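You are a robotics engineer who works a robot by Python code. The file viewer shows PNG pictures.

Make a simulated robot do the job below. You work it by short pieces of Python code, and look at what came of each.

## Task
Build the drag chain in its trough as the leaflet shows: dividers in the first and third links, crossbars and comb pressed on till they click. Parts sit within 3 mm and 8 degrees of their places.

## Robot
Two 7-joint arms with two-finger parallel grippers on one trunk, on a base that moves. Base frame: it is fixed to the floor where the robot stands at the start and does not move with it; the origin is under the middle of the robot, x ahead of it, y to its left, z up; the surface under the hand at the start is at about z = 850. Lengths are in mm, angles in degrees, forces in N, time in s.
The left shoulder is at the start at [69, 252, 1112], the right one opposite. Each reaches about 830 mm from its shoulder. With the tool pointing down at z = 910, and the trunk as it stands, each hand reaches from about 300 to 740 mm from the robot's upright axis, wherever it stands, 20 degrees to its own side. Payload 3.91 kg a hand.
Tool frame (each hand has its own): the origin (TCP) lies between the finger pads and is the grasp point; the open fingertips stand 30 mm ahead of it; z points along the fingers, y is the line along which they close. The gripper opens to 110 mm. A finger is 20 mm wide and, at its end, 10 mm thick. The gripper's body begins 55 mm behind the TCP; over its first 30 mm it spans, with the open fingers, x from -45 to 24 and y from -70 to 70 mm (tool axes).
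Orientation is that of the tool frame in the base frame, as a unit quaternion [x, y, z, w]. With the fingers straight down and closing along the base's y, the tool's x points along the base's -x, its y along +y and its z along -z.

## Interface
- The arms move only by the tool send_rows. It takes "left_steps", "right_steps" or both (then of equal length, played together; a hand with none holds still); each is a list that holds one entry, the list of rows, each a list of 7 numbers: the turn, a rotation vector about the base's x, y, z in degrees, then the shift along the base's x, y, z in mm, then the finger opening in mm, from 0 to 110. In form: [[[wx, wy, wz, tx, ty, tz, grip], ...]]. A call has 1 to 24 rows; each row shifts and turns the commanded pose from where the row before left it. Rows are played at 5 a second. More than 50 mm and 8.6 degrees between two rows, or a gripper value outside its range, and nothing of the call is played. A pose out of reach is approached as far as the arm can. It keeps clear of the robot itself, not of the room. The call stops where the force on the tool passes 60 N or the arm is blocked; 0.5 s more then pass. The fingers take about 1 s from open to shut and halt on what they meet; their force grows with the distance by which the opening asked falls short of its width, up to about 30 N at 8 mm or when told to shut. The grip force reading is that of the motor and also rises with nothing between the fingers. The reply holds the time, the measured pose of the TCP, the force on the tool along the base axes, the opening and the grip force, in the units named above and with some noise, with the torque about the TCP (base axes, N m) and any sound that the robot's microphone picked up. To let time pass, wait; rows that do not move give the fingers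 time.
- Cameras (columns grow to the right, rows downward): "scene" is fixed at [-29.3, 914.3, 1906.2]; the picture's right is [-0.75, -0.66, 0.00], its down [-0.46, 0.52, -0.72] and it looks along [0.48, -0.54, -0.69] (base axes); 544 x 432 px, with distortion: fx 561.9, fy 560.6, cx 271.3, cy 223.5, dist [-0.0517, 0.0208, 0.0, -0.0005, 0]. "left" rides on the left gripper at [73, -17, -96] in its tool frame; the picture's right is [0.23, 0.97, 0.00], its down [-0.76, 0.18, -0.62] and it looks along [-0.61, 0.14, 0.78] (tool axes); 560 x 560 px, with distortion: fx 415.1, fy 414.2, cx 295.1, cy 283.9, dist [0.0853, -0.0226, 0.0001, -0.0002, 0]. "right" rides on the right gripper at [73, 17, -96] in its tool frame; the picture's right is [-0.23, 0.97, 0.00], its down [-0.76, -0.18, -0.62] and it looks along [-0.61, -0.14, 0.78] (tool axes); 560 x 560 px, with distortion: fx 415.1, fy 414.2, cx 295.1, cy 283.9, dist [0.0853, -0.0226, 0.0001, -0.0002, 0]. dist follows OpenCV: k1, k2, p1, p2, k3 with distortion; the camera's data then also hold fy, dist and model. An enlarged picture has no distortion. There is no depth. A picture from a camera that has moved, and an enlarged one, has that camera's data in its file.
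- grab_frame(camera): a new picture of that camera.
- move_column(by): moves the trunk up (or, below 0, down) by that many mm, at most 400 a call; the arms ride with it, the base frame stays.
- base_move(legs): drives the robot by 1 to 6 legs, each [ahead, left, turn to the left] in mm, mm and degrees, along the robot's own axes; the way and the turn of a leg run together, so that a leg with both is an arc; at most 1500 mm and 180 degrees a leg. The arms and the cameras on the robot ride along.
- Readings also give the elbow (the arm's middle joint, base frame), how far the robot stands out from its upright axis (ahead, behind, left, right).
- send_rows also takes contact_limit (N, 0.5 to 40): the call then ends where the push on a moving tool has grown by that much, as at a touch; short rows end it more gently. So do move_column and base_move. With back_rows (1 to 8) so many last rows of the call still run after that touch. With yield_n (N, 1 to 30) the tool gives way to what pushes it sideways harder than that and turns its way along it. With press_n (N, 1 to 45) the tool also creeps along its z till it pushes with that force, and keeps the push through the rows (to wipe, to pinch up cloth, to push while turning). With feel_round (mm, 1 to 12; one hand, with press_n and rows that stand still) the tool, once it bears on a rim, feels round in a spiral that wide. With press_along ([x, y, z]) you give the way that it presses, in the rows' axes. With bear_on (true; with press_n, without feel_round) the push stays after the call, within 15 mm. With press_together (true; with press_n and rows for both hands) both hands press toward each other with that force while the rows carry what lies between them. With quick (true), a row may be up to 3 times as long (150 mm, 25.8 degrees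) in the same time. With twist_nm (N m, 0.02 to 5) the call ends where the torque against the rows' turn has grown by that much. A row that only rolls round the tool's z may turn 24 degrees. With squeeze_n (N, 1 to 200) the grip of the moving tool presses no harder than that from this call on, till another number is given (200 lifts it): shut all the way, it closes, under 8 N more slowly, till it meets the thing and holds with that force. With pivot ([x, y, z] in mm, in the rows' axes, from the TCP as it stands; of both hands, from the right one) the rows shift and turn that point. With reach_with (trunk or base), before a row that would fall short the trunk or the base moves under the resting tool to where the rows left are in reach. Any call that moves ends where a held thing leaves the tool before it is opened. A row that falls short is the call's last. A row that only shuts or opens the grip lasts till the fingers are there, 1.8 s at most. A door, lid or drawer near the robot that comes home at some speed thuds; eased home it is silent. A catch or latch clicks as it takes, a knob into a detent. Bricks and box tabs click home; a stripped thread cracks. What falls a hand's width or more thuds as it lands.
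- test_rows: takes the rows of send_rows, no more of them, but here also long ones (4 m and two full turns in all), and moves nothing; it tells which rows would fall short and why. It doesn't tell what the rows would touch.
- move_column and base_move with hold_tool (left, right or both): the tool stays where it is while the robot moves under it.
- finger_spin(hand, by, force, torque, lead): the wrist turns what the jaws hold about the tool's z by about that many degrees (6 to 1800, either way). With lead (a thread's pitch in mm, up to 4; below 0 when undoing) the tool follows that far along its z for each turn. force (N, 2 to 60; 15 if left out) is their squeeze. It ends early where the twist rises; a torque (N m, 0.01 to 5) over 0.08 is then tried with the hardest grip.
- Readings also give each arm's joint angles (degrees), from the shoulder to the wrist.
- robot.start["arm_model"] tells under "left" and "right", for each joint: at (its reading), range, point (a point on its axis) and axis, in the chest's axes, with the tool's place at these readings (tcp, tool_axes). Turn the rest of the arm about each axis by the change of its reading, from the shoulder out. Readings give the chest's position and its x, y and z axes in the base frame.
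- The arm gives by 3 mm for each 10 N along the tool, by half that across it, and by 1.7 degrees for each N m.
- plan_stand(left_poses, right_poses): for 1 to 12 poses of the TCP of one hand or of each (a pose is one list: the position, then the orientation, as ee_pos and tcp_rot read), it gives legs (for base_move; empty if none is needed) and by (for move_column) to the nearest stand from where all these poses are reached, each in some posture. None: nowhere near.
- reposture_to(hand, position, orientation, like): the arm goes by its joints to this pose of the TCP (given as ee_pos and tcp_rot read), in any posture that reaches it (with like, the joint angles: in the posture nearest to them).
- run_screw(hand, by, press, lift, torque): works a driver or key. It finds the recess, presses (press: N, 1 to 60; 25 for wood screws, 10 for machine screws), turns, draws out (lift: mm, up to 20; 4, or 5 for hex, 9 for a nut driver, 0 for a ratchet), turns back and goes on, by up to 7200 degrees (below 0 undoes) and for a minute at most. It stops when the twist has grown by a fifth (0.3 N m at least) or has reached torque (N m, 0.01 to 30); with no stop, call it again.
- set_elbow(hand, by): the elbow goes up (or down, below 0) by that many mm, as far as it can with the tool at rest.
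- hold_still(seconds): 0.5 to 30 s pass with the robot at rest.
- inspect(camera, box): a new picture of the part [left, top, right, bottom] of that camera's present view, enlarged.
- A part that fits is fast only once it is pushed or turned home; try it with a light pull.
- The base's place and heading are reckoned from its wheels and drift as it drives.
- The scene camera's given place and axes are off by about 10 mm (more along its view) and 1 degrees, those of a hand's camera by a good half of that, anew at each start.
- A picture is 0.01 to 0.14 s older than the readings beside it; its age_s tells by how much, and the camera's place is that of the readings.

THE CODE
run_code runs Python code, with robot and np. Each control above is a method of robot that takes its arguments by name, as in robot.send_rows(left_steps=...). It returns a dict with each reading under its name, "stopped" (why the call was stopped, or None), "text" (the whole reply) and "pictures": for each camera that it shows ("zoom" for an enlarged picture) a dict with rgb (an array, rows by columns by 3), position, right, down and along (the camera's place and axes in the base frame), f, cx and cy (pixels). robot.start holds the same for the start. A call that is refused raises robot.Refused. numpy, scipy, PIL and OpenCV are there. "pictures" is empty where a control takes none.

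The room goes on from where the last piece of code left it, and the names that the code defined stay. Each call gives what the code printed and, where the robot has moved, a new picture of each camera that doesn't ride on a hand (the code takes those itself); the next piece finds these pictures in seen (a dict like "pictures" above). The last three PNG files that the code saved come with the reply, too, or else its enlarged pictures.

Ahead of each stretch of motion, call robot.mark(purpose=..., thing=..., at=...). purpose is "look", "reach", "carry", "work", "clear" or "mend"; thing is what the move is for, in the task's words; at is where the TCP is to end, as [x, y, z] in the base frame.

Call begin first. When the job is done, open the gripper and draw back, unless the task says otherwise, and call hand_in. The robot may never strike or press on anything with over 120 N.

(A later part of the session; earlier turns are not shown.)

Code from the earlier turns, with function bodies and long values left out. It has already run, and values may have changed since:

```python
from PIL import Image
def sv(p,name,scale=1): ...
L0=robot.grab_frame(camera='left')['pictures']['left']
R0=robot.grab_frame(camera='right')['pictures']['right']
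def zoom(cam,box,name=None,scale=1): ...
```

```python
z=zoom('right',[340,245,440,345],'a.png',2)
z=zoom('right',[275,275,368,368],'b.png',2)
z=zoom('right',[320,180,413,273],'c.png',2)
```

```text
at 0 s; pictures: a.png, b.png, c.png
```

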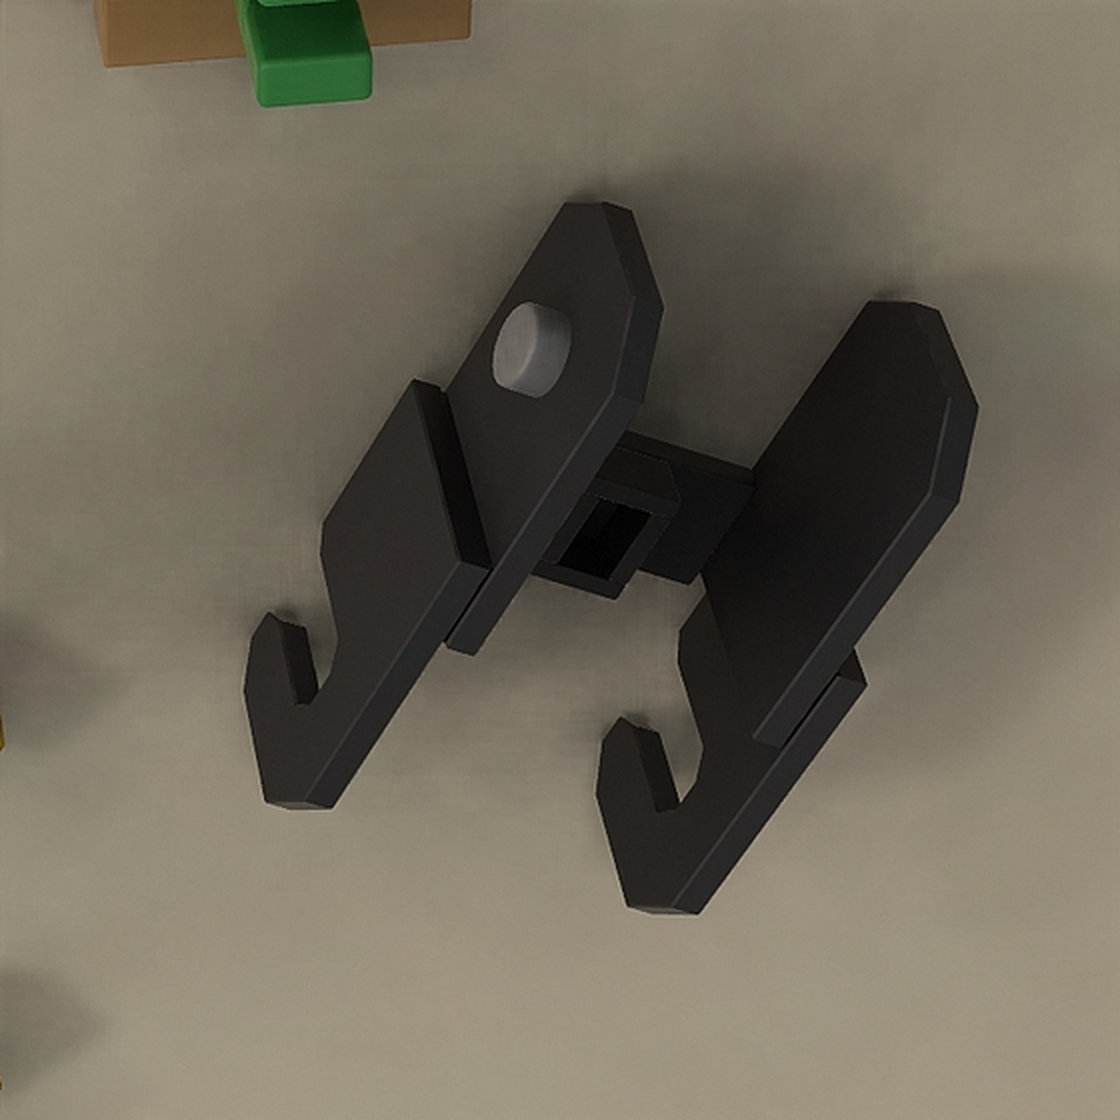

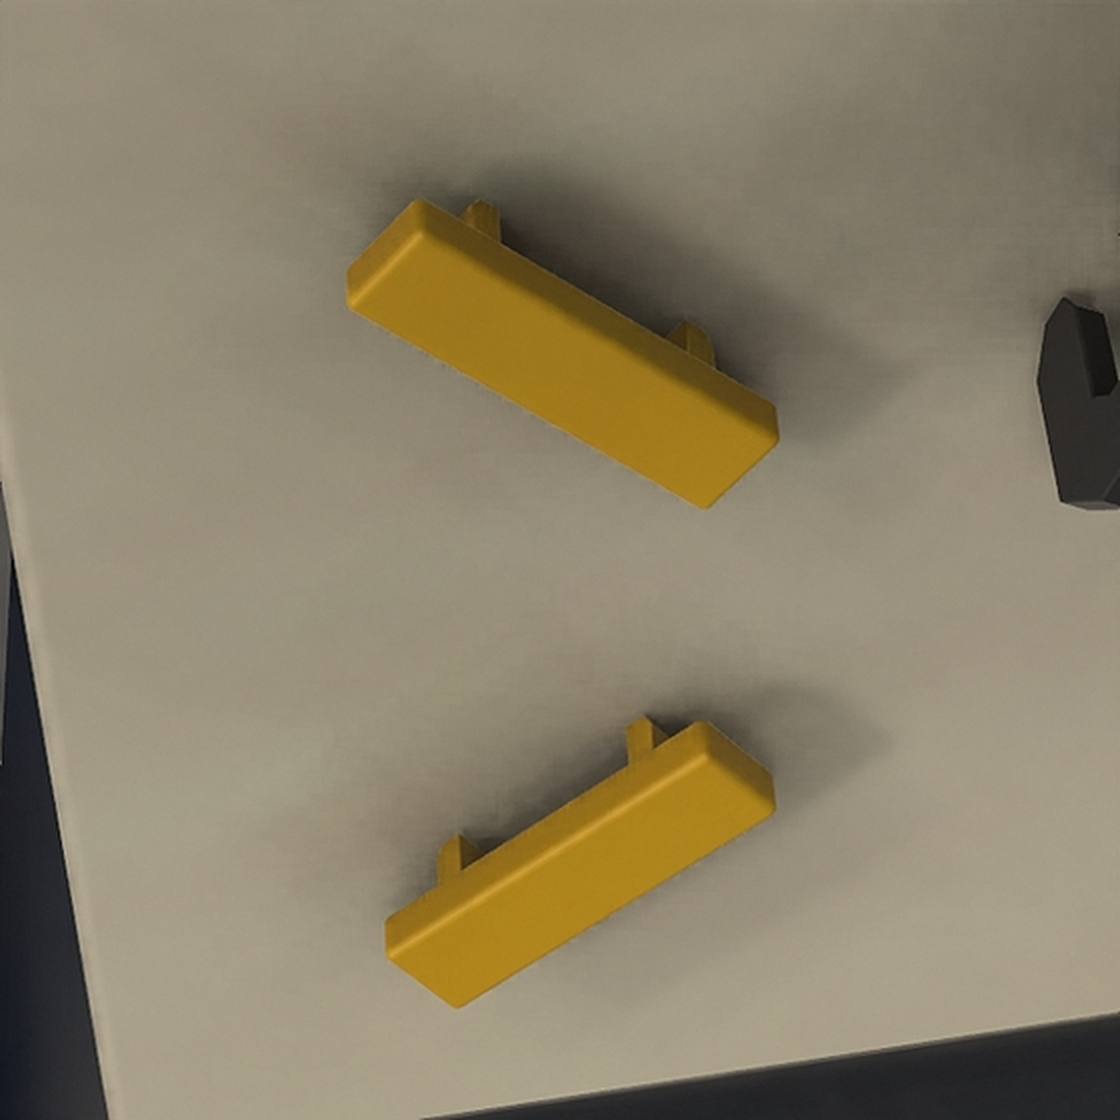

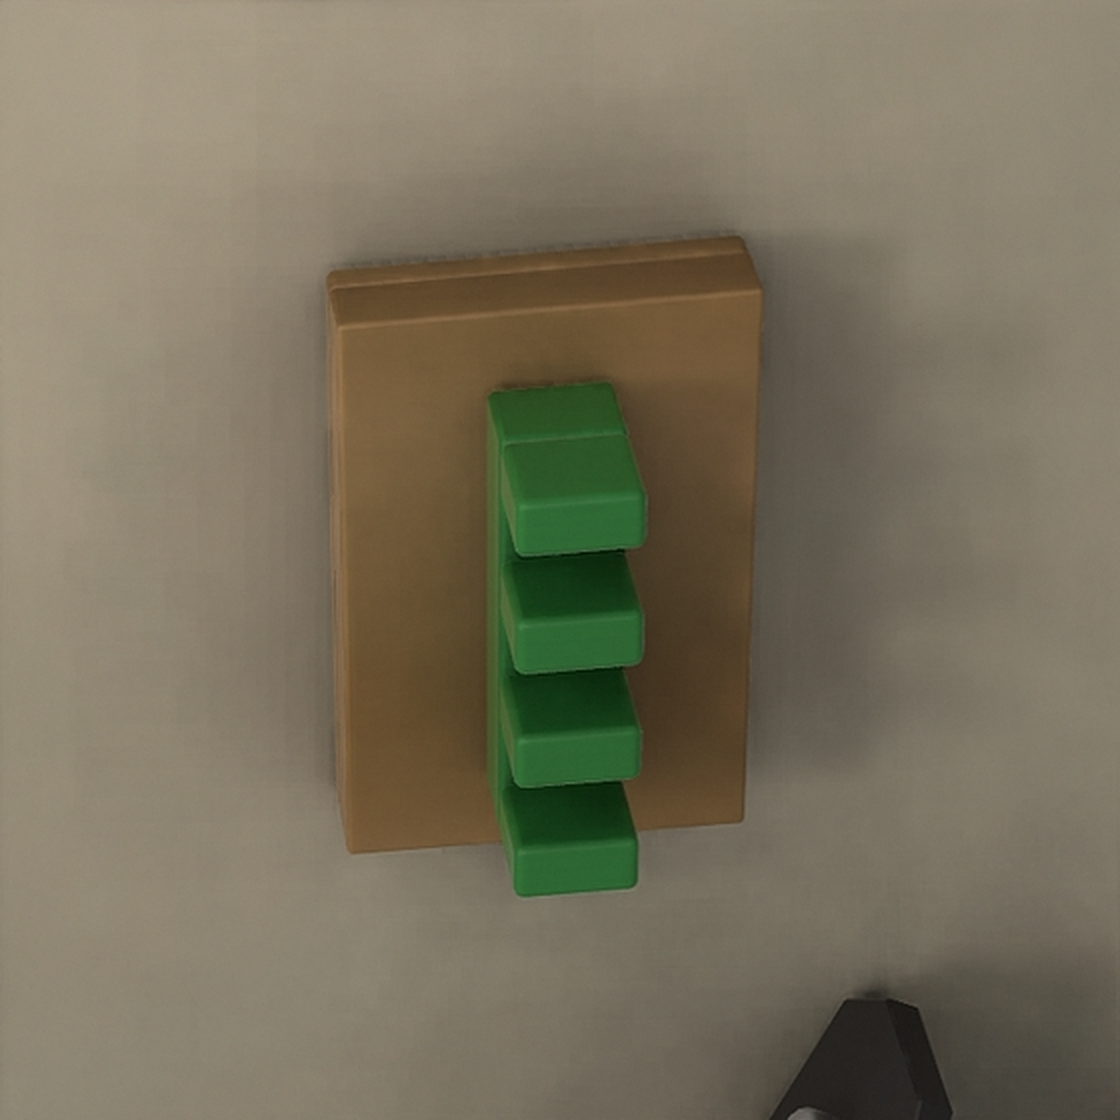

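```python
import cv2
from scipy.spatial.transform import Rotation as Rot
from scipy.optimize import least_squares
from PIL import ImageDraw
np.set_printoptions(precision=2,suppress=True,linewidth=160)
def camR(p):
    R=np.array([p['right'],p['down'],p['along']],float).T
    u,s,vt=np.linalg.svd(R); return u@vt
def Kd(p):
    K=np.array([[p['f'],0,p['cx']],[0,p.get('fy',p['f']),p['cy']],[0,0,1.]])
    d=np.array(p.get('dist',np.zeros(5)),float)
    return K,d
def proj(p,X):
    X=np.atleast_2d(np.asarray(X,float)); c=(X-np.asarray(p['position']))@camR(p)
    K,d=Kd(p)
    x=c[:,0]/c[:,2]; y=c[:,1]/c[:,2]; r2=x*x+y*y
    k=1+d[0]*r2+d[1]*r2*r2+d[4]*r2**3
    xd=x*k+2*d[2]*x*y+d[3]*(r2+2*x*x); yd=y*k+d[2]*(r2+2*y*y)+2*d[3]*x*y
    return np.stack([K[0,0]*xd+K[0,2],K[1,1]*yd+K[1,2]],1)
def ray(p,uv):
    uv=np.atleast_2d(np.asarray(uv,float)); K,d=Kd(p)
    n=cv2.undistortPoints(uv.reshape(-1,1,2),K,d).reshape(-1,2)
    v=np.c_[n,np.ones(len(n))]@camR(p).T
    return v/np.linalg.norm(v,axis=1,keepdims=True)
def onz(p,uv,z):
    v=ray(p,uv); o=np.asarray(p['position'])
    return o+v*((z-o[2])/v[:,2])[:,None]
def ortho(p,z,xr,yr,s=1.0,grid=50):
    # picture: up=+x, left=+y
    H=int((xr[1]-xr[0])*s); W=int((yr[1]-yr[0])*s)
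    xs=xr[1]-(np.arange(H))/s; ys=yr[1]-(np.arange(W))/s
    X,Y=np.meshgrid(xs,ys,indexing='ij')
    P=np.stack([X.ravel(),Y.ravel(),np.full(X.size,z)],1)
    uv=proj(p,P)
    c=(P-np.asarray(p['position']))@camR(p)
    bad=(c[:,2]<1)|(np.hypot(c[:,0],c[:,1])/np.abs(c[:,2])>1.2); uv[bad]=-10
    uv=uv.reshape(H,W,2).astype(np.float32)
    im=cv2.remap(np.asarray(p['rgb']).astype(np.uint8),uv[...,0],uv[...,1],cv2.INTER_CUBIC)
    if grid:
        im=Image.fromarray(im); dr=ImageDraw.Draw(im,'RGBA')
        for x in np.arange(np.ceil(xr[0]/grid)*grid,xr[1],grid):
            r=(xr[1]-x)*s; dr.line([(0,r),(W,r)],fill=(0,255,255,60)); dr.text((2,r),f'{x:.0f}',fill=(0,255,255,255))
        for y in np.arange(np.ceil(yr[0]/grid)*grid,yr[1],grid):
            c=(yr[1]-y)*s; dr.line([(c,0),(c,H)],fill=(0,255,255,60)); dr.text((c,2),f'{y:.0f}',fill=(0,255,255,255))
        im=np.array(im)
    return im
S0=robot.grab_frame(camera='scene')['pictures']['scene']
for p,n in ((S0,'a.png'),(L0,'b.png'),(R0,'c.png')):
    Image.fromarray(ortho(p,850,(300,1000),(-350,700),1.2)).save(n)
```

```text
at 0 s; pictures: a.png, b.png, c.png
```

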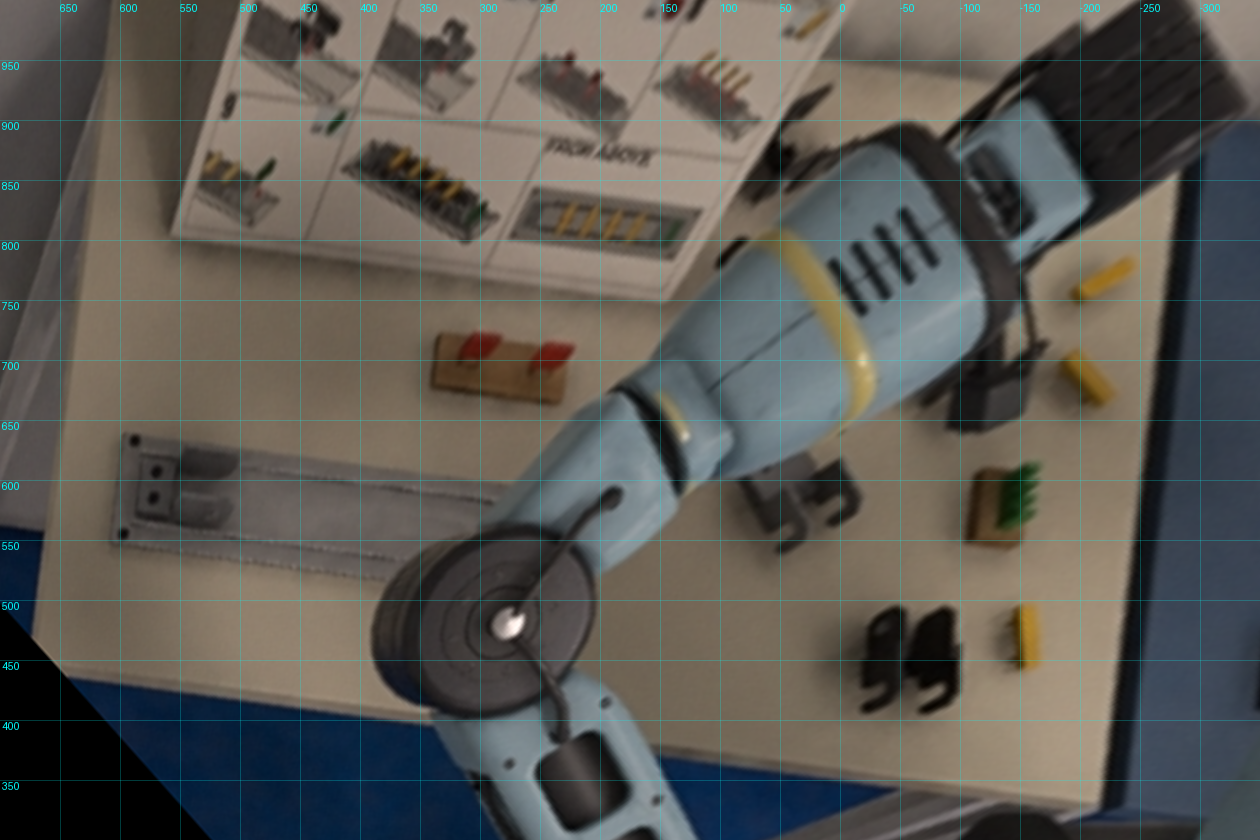

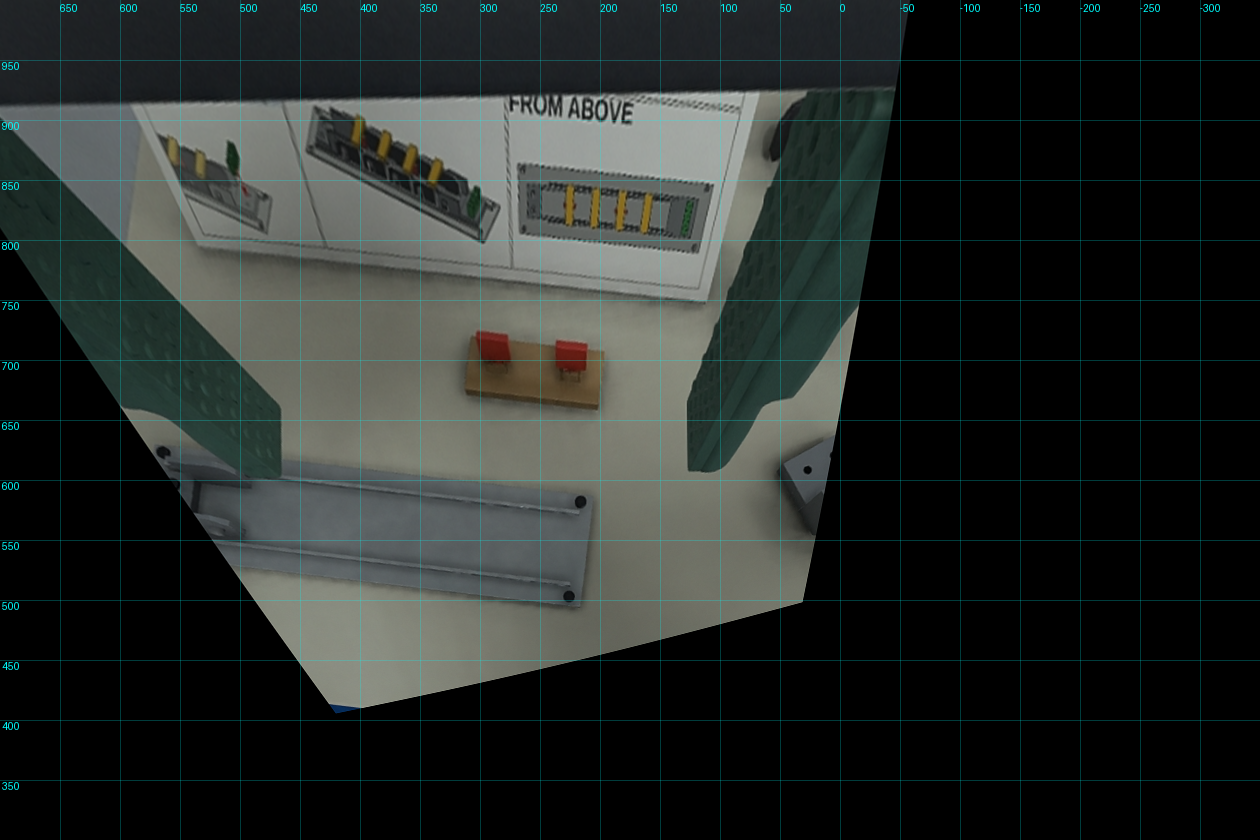

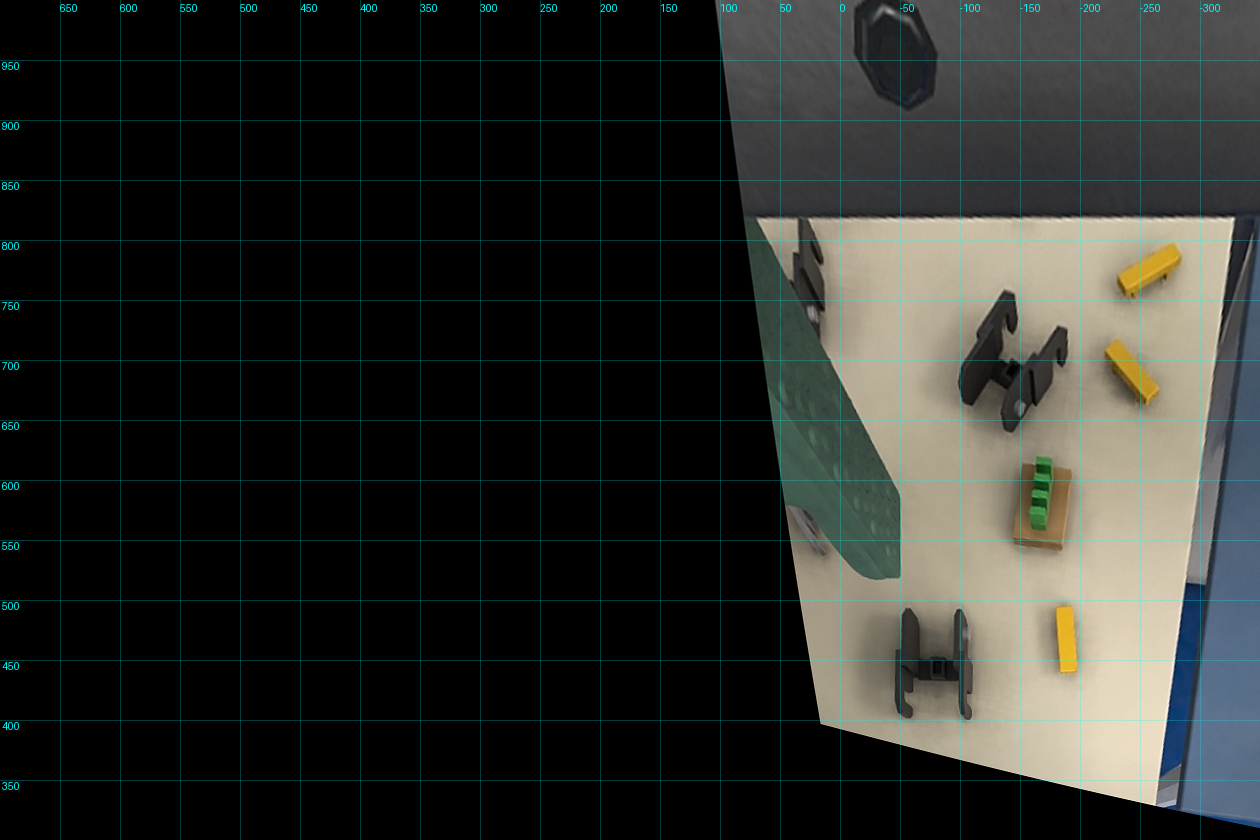

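```python
z=zoom('scene',[200,150,300,230],'a.png',2)
z=zoom('scene',[310,240,544,432],'b.png',2)
z=zoom('right',[460,140,560,340],'c.png',2)
```

```text
at 0 s; pictures: a.png, b.png, c.png
```

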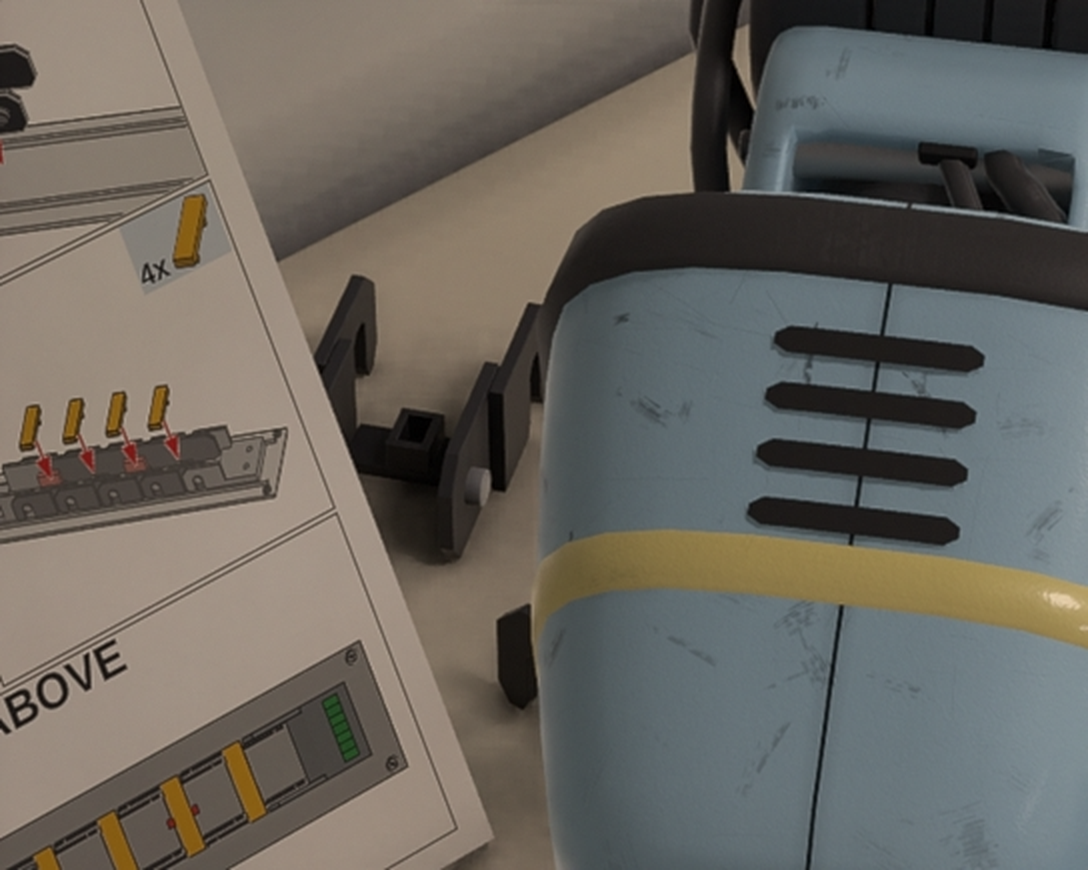

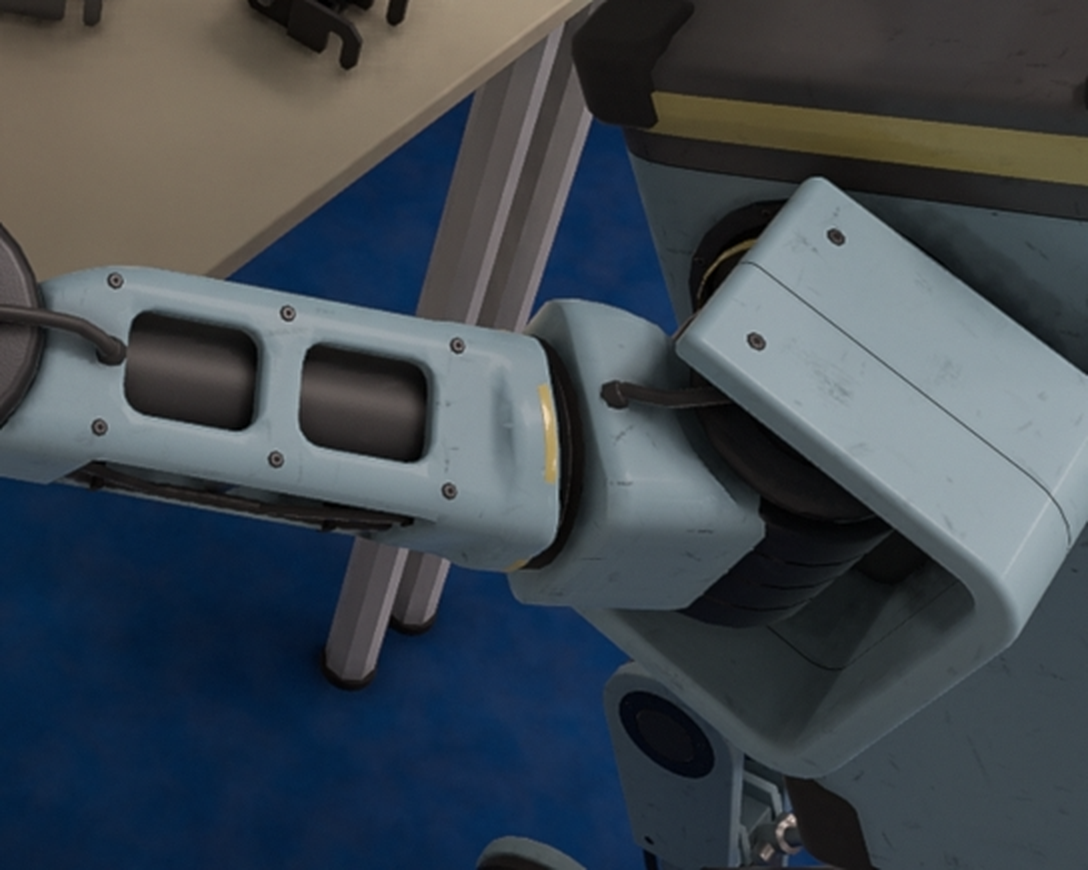

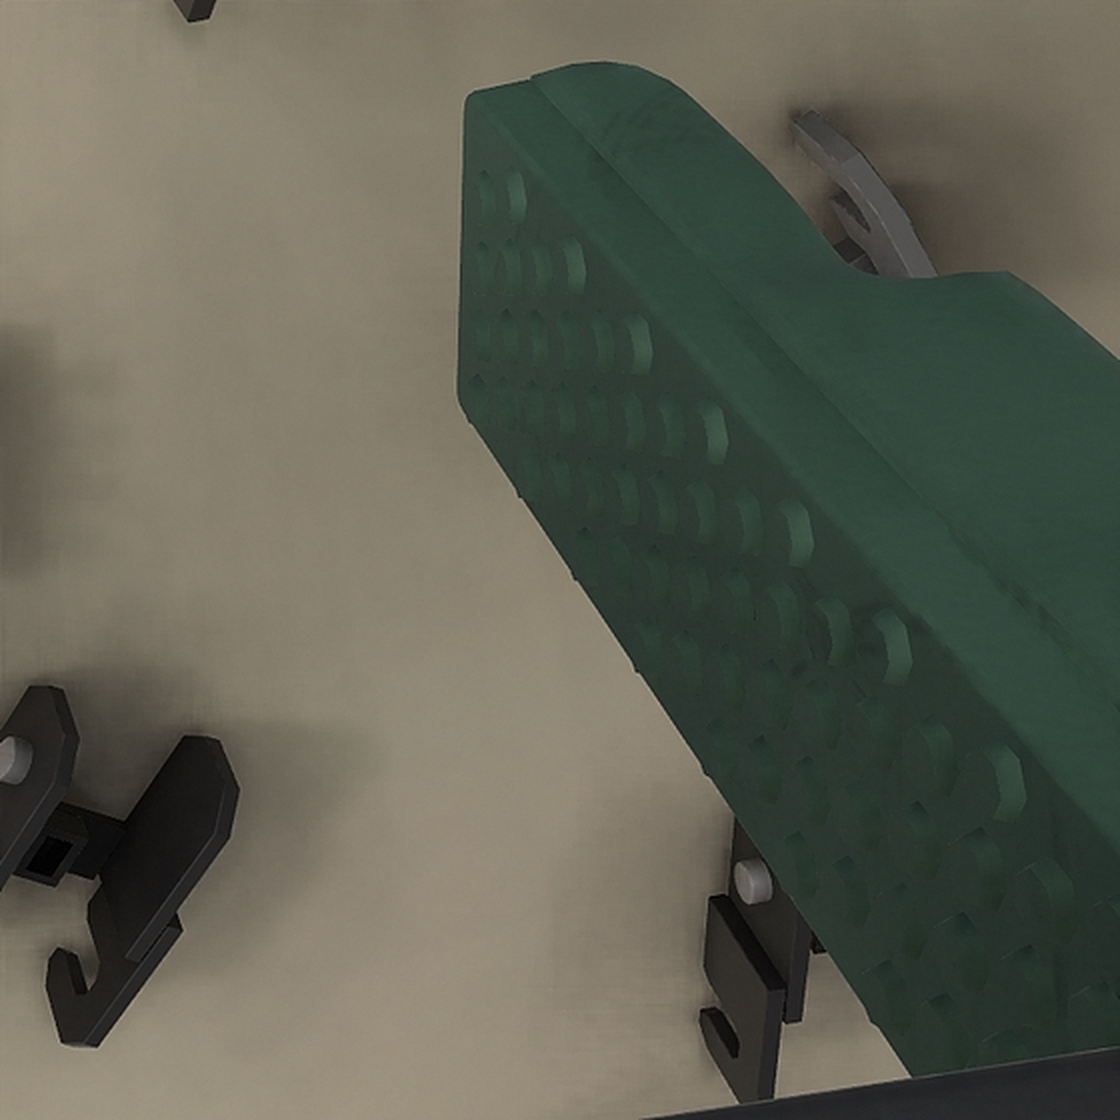

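```python
def Rdown(yaw):
    # yaw=0: tool x along -x base (camera on robot side), closing along y. yaw about base z
    return (Rot.from_euler('z',yaw,degrees=True)*Rot.from_quat([0,1,0,0]))
def pose(p,yaw): return [float(v) for v in p]+[float(v) for v in Rdown(yaw).as_quat()]
print(onz(S0,[[385,390],[399,378],[118,430]],0))
P=[pose([570,480,895],83.5),pose([545,250,895],-6.5),pose([447,-80,895],0),pose([690,-145,895],-25),pose([750,45,895],0),pose([850,20,895],-25),pose([770,-255,885],-55),pose([690,290,895],83.5)]
for h in ('left','right'):
    r=robot.plan_stand(**{h+'_poses':P}); print(h,r['text'])
P2=P+[pose(np.array(p[:3])+[0,0,90],0) for p in (P[0],P[5],P[6])]
for h in ('left','right'):
    r=robot.plan_stand(**{h+'_poses':P2}); print(h,r['text'])
for p in P:
    print(p[:3],robot.plan_stand(left_poses=[p])['text'],'|',robot.plan_stand(right_poses=[p])['text'])
```

```text
[[ 369.85 -181.38   -0.  ]
 [ 357.85 -259.93    0.  ]
 [ 993.44  585.1     0.  ]]
left legs: [[75.0, 75.0, 0.0], [0.0, 0.0, -60.0]]
by: -200.0
right legs: [[225.0, 375.0, 0.0]]
by: 0.0
left legs: [[75.0, 0.0, 0.0], [0.0, 0.0, -60.0]]
by: 100.0
right legs: [[150.0, 0.0, 0.0], [0.0, 0.0, 90.0]]
by: -200.0
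[570.0, 480.0, 895.0] legs: [[75.0, 0.0, 0.0]]
by: 0.0 | legs: [[225.0, 300.0, 0.0]]
by: 0.0
[545.0, 250.0, 895.0] legs: []
by: 0.0 | legs: [[150.0, 150.0, 0.0]]
by: 0.0
[447.0, -80.0, 895.0] legs: []
by: 0.0 | legs: []
by: 0.0
[690.0, -145.0, 895.0] legs: [[75.0, -75.0, 0.0], [0.0, 0.0, -30.0]]
by: 0.0 | legs: [[150.0, 0.0, 0.0]]
by: 0.0
[750.0, 45.0, 895.0] legs: [[150.0, 0.0, 0.0], [0.0, 0.0, -15.0]]
by: 0.0 | legs: [[225.0, 75.0, 0.0]]
by: 0.0
[850.0, 20.0, 895.0] legs: [[225.0, 75.0, 0.0], [0.0, 0.0, -30.0]]
by: 0.0 | legs: [[300.0, 150.0, 0.0]]
by: 0.0
[770.0, -255.0, 885.0] legs: [[75.0, -75.0, 0.0], [0.0, 0.0, -60.0]]
by: 0.0 | legs: [[225.0, 75.0, 0.0]]
by: 0.0
[690.0, 290.0, 895.0] legs: [[150.0, 0.0, 0.0]]
by: 0.0 | legs: [[225.0, 225.0, 0.0]]
by: 0.0
at 0 s; pictures: scene
```

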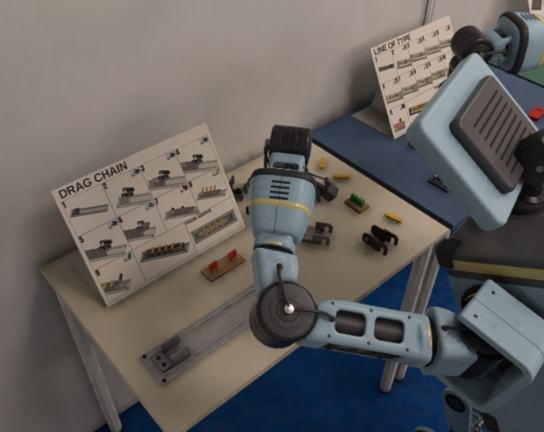

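```python
rs=robot.grab_frame(camera='right'); print(rs['text'])
zA=zoom('right',[395,25,495,150]); print({k:(v if k!='rgb' else v.shape) for k,v in zA.items()})
names=['H','Wo','Wi','wo','wi','uh','ch','cz','ur','uf','up','sl','sw','sh','bl','bh']
x0=dict(H=36,Wo=28,Wi=24,wo=23.5,wi=19.5,uh=45,ch=9,cz=9,ur=-7,uf=7,up=-45,sl=9,sw=6,sh=12,bl=9,bh=4)
def pts(d):
    g=type('o',(),d)
    return [((g.uh-g.ch,g.Wo,g.H),(291,345)),((g.uh-g.ch,g.Wi,g.H),(331,335)),((g.ur,g.Wo,g.H),(304,761)),((g.ur,g.Wi,g.H),(341,753)),
    ((g.uh,g.Wo,g.H-g.cz),(272,235)),((g.uh,g.Wi,g.H-g.cz),(309,227)),((g.uh,g.Wo,g.cz),(227,197)),((g.uh,g.Wi,g.cz),(261,190)),((g.ur,g.Wo,0),(233,668)),
    ((g.uh-g.ch,-g.Wi,g.H),(828,223)),((g.uh-g.ch,-g.Wo,g.H),(866,214)),((g.ur,-g.Wi,g.H),(807,657)),((g.ur,-g.Wo,g.H),(845,649)),
    ((g.uh,-g.Wi,g.H-g.cz),(803,114)),((g.uh,-g.Wo,g.H-g.cz),(842,106)),((g.uh,-g.Wi,g.cz),(737,80)),((g.uh,-g.Wo,g.cz),(771,72)),
    ((g.uf,g.wo,g.H),(346,629)),((g.uf,g.wi,g.H),(385,622)),((g.up+g.ch,g.wo,g.H),(356,1014)),((g.up+g.ch,g.wi,g.H),(393,1007)),((g.up,g.wo,g.H-g.cz),(342,1061)),((g.up,g.wi,g.H-g.cz),(377,1056)),
    ((g.uf,-g.wi,g.H),(764,540)),((g.uf,-g.wo,g.H),(803,532)),((g.up+g.ch,-g.wi,g.H),(751,933)),((g.up+g.ch,-g.wo,g.H),(787,927)),((g.up,-g.wi,g.H-g.cz),(725,985)),((g.up,-g.wo,g.H-g.cz),(759,979)),
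    ((g.up+g.ch,-g.wi,0),(651,855)),((g.up,-g.wi,g.cz),(669,925)),
    ((g.sl,g.sw,g.sh),(454,519)),((g.sl,-g.sw,g.sh),(570,493)),((-g.sl,-g.sw,g.sh),(570,652)),((-g.sl,g.sw,g.sh),(456,676)),
    ((g.bl,-g.wi,g.bh),(667,447)),((-g.bl,-g.wi,g.bh),(665,609))]
def Rz(a): return Rot.from_euler('z',a,degrees=True).as_matrix()
def res(x):
    d=dict(zip(names,x[3:])); pp=pts(d)
    X=np.array([p[0] for p in pp])@Rz(x[2]).T+[x[0],x[1],850]
    return (proj(zA,X)-(np.array([p[1] for p in pp])-0.5)/2).ravel()
s=least_squares(res,[447,-80,180]+[x0[n] for n in names])
print(s.x[:3],dict(zip(names,s.x[3:].round(2))),np.std(s.fun))
zF1=zoom('right',[95,210,188,303],'a.png',2); zF2=zoom('right',[440,135,533,228],'b.png',2)
Rt=Rot.from_quat(robot.start['right_tcp_rot']).as_matrix(); pt=np.array(robot.start['right_ee_pos'])
for zz,sy in ((zF1,-1),(zF2,1)):
    print(proj(zz,np.array([[10,55*sy,30],[-10,55*sy,30]])@Rt.T+pt)*2+.5)
for z_ in (200,300,400): print(onz(S0,[[425,426]],z_))
```

```text
taken
{'position': array([ 306.1, -191.7, 1288.6]), 'right': array([0.23, 0.97, 0.  ]), 'down': array([ 0.76, -0.18,  0.62]), 'along': array([ 0.61, -0.14, -0.78]), 'f': 1929.0, 'cx': -398.5, 'cy': 1168.6, 'age_s': 0.032, 'rgb': (560, 560, 3)}
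[441.63 -83.23 178.91] {'H': np.float64(33.47), 'Wo': np.float64(26.37), 'Wi': np.float64(22.84), 'wo': np.float64(21.96), 'wi': np.float64(18.14), 'uh': np.float64(41.52), 'ch': np.float64(7.85), 'cz': np.float64(7.0), 'ur': np.float64(-5.68), 'uf': np.float64(6.3), 'up': np.float64(-40.95), 'sl': np.float64(7.89), 'sw': np.float64(5.86), 'sh': np.float64(11.03), 'bl': np.float64(8.09), 'bh': np.float64(2.79)} 1.4708300933564726
[[485.98 242.32]
 [772.93 773.45]]
[[258.51 320.55]
 [248.88 981.87]]
[[158.89 -42.68 200.  ]]
[[147.86  13.41 300.  ]]
[[136.83  69.5  400.  ]]
at 0 s; pictures: a.png, b.png
```

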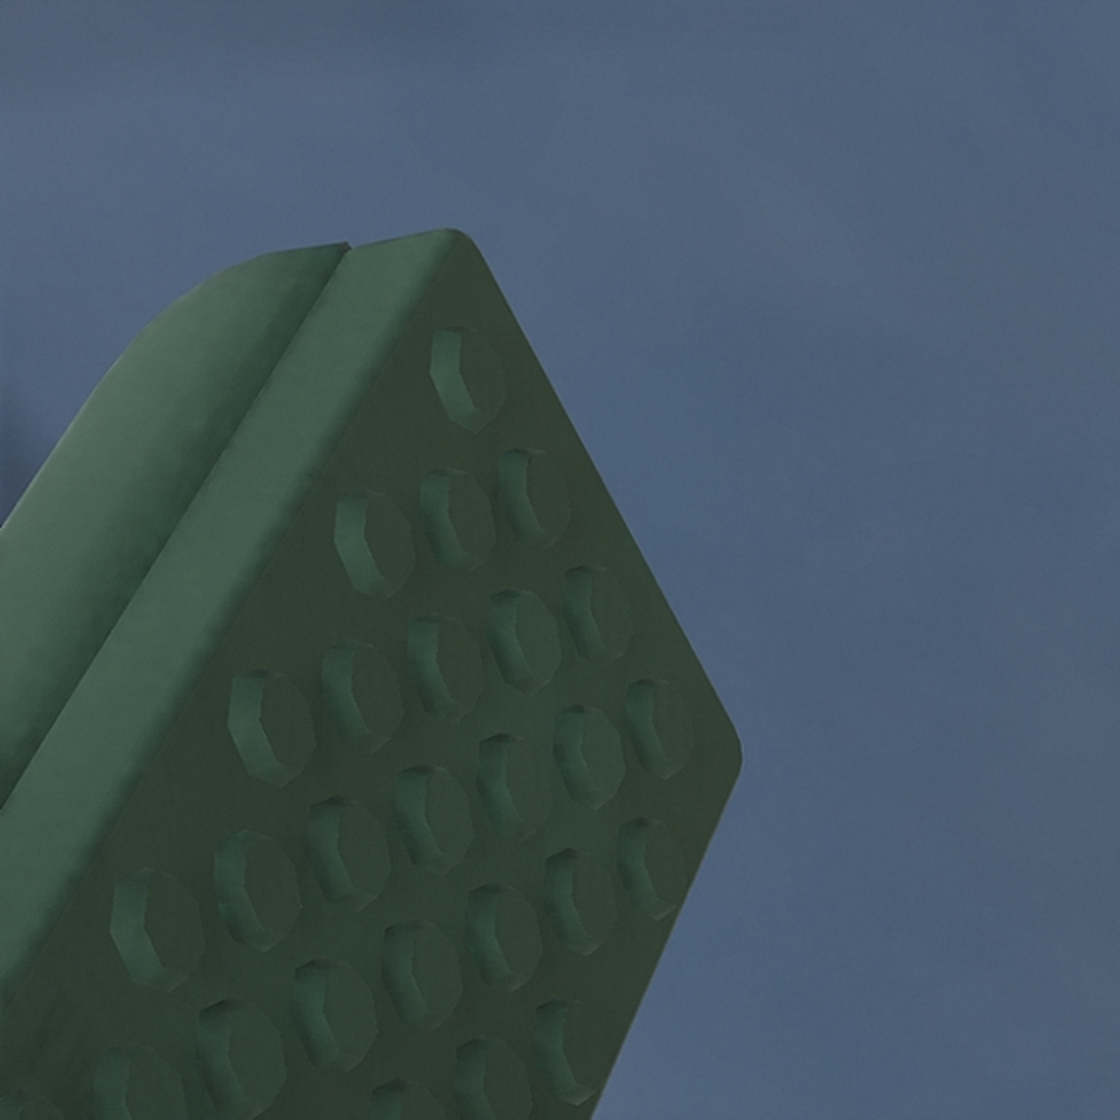

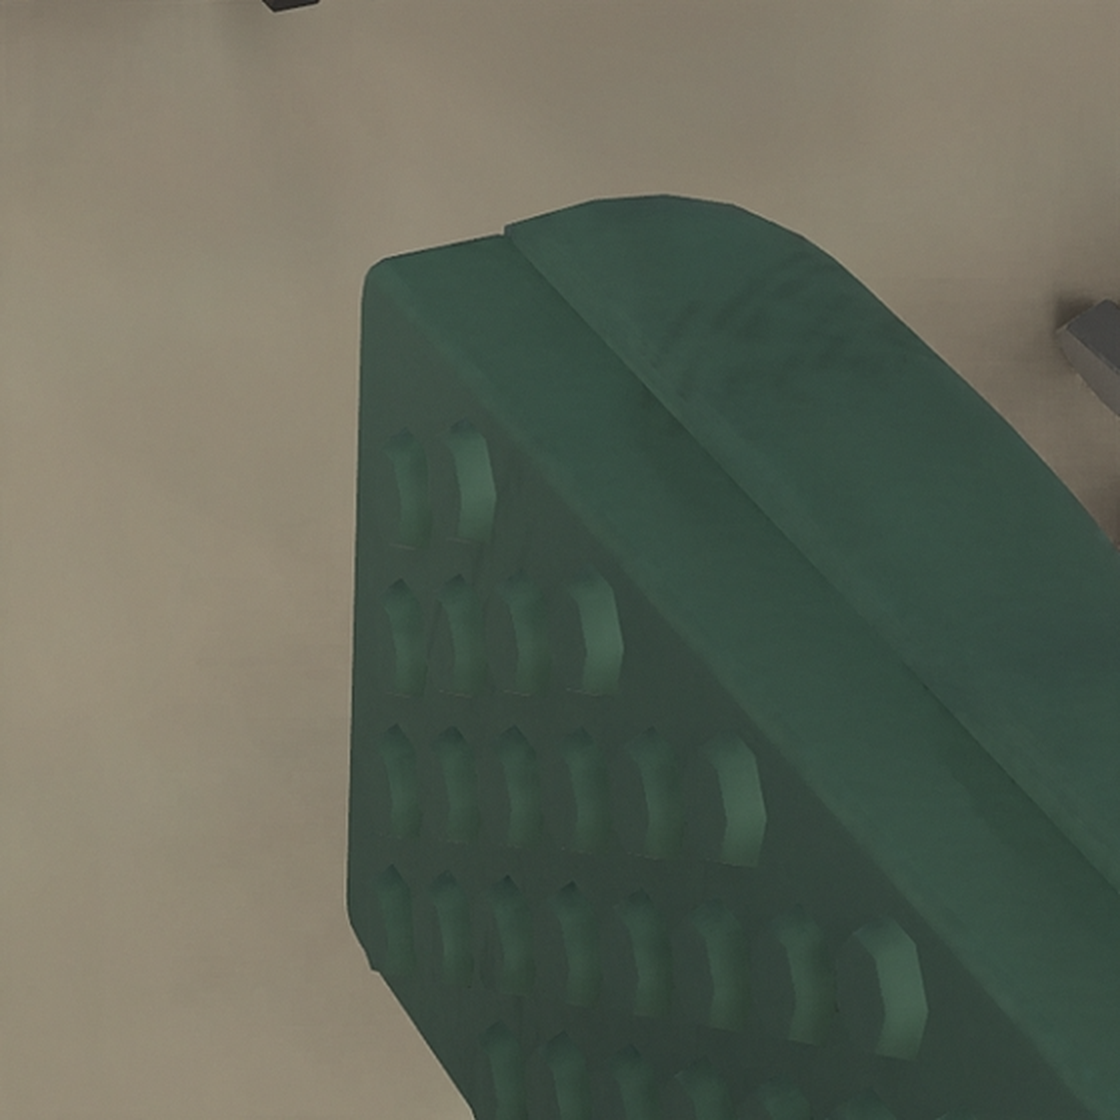

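```python
np.set_printoptions(precision=4)
print(rs.keys())
for i in range(4):
    p=robot.grab_frame(camera='right')['pictures']['right']; print(p['position'],p['right'],p['down'],p['along'])
print(zA['position'],zA['right'],zA['along'])
print((Rt.T@(p['position']-pt)),Rt.T@camR(p))
print(robot.start['right_ee_pos'],robot.start['right_tcp_rot'])
print(robot.start['pictures'].keys())
print(s.fun.reshape(-1,2).round(1).tolist())
np.set_printoptions(precision=2)
zT1=zoom('left',[220,55,350,185],'a.png',2); zT2=zoom('left',[467,185,560,285],'b.png',2); zD0=zoom('left',[200,205,325,330],'c.png',2)
```

```text
dict_keys(['stopped', 'text', 'taken', 'pictures'])
[ 306.1 -191.7 1288.6] [0.2258 0.9742 0.0003] [ 0.7621 -0.1768  0.6229] [ 0.6069 -0.1404 -0.7823]
[ 306.1 -191.7 1288.6] [0.2258 0.9742 0.0003] [ 0.7621 -0.1768  0.6229] [ 0.6069 -0.1404 -0.7823]
[ 306.1 -191.7 1288.6] [0.2258 0.9742 0.0003] [ 0.7621 -0.1768  0.6229] [ 0.6069 -0.1404 -0.7823]
[ 306.1 -191.7 1288.6] [0.2258 0.9742 0.0003] [ 0.7621 -0.1768  0.6229] [ 0.6069 -0.1404 -0.7823]
[ 306.1 -191.7 1288.6] [0.2258 0.9742 0.0003] [ 0.6069 -0.1404 -0.7823]
[ 72.3334  16.7487 -96.6666] [[-0.2238 -0.7624 -0.6072]
 [ 0.9746 -0.174  -0.1408]
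 [ 0.0016 -0.6233  0.782 ]]
[378.4, -208.4, 1191.9] [0.001, 1.0, 0.001, 0.0]
dict_keys(['scene', 'right', 'left'])
[[-0.1, -1.4], [-1.3, -0.7], [0.3, 0.4], [-0.5, 0.7], [-0.2, 1.1], [0.1, 0.8], [1.0, 0.7], [2.0, 0.1], [1.1, -0.0], [-1.5, -0.7], [-1.0, -0.6], [-0.6, -0.6], [-1.3, -0.5], [0.8, 0.5], [0.7, 0.0], [1.3, 0.3], [3.0, -0.0], [-0.2, 0.5], [-0.1, -0.3], [-0.2, 1.3], [-0.3, 1.0], [0.1, 1.6], [0.6, 0.5], [-1.1, 0.0], [-0.5, -0.3], [-2.0, 2.0], [-1.0, 1.2], [-0.6, 1.2], [0.9, 0.5], [0.8, -10.1], [0.3, 0.5], [-0.2, 0.2], [-0.0, 0.5], [-0.7, 0.3], [-0.5, 0.4], [1.0, -0.7], [0.2, -0.7]]
at 0 s; pictures: a.png, b.png, c.png
```

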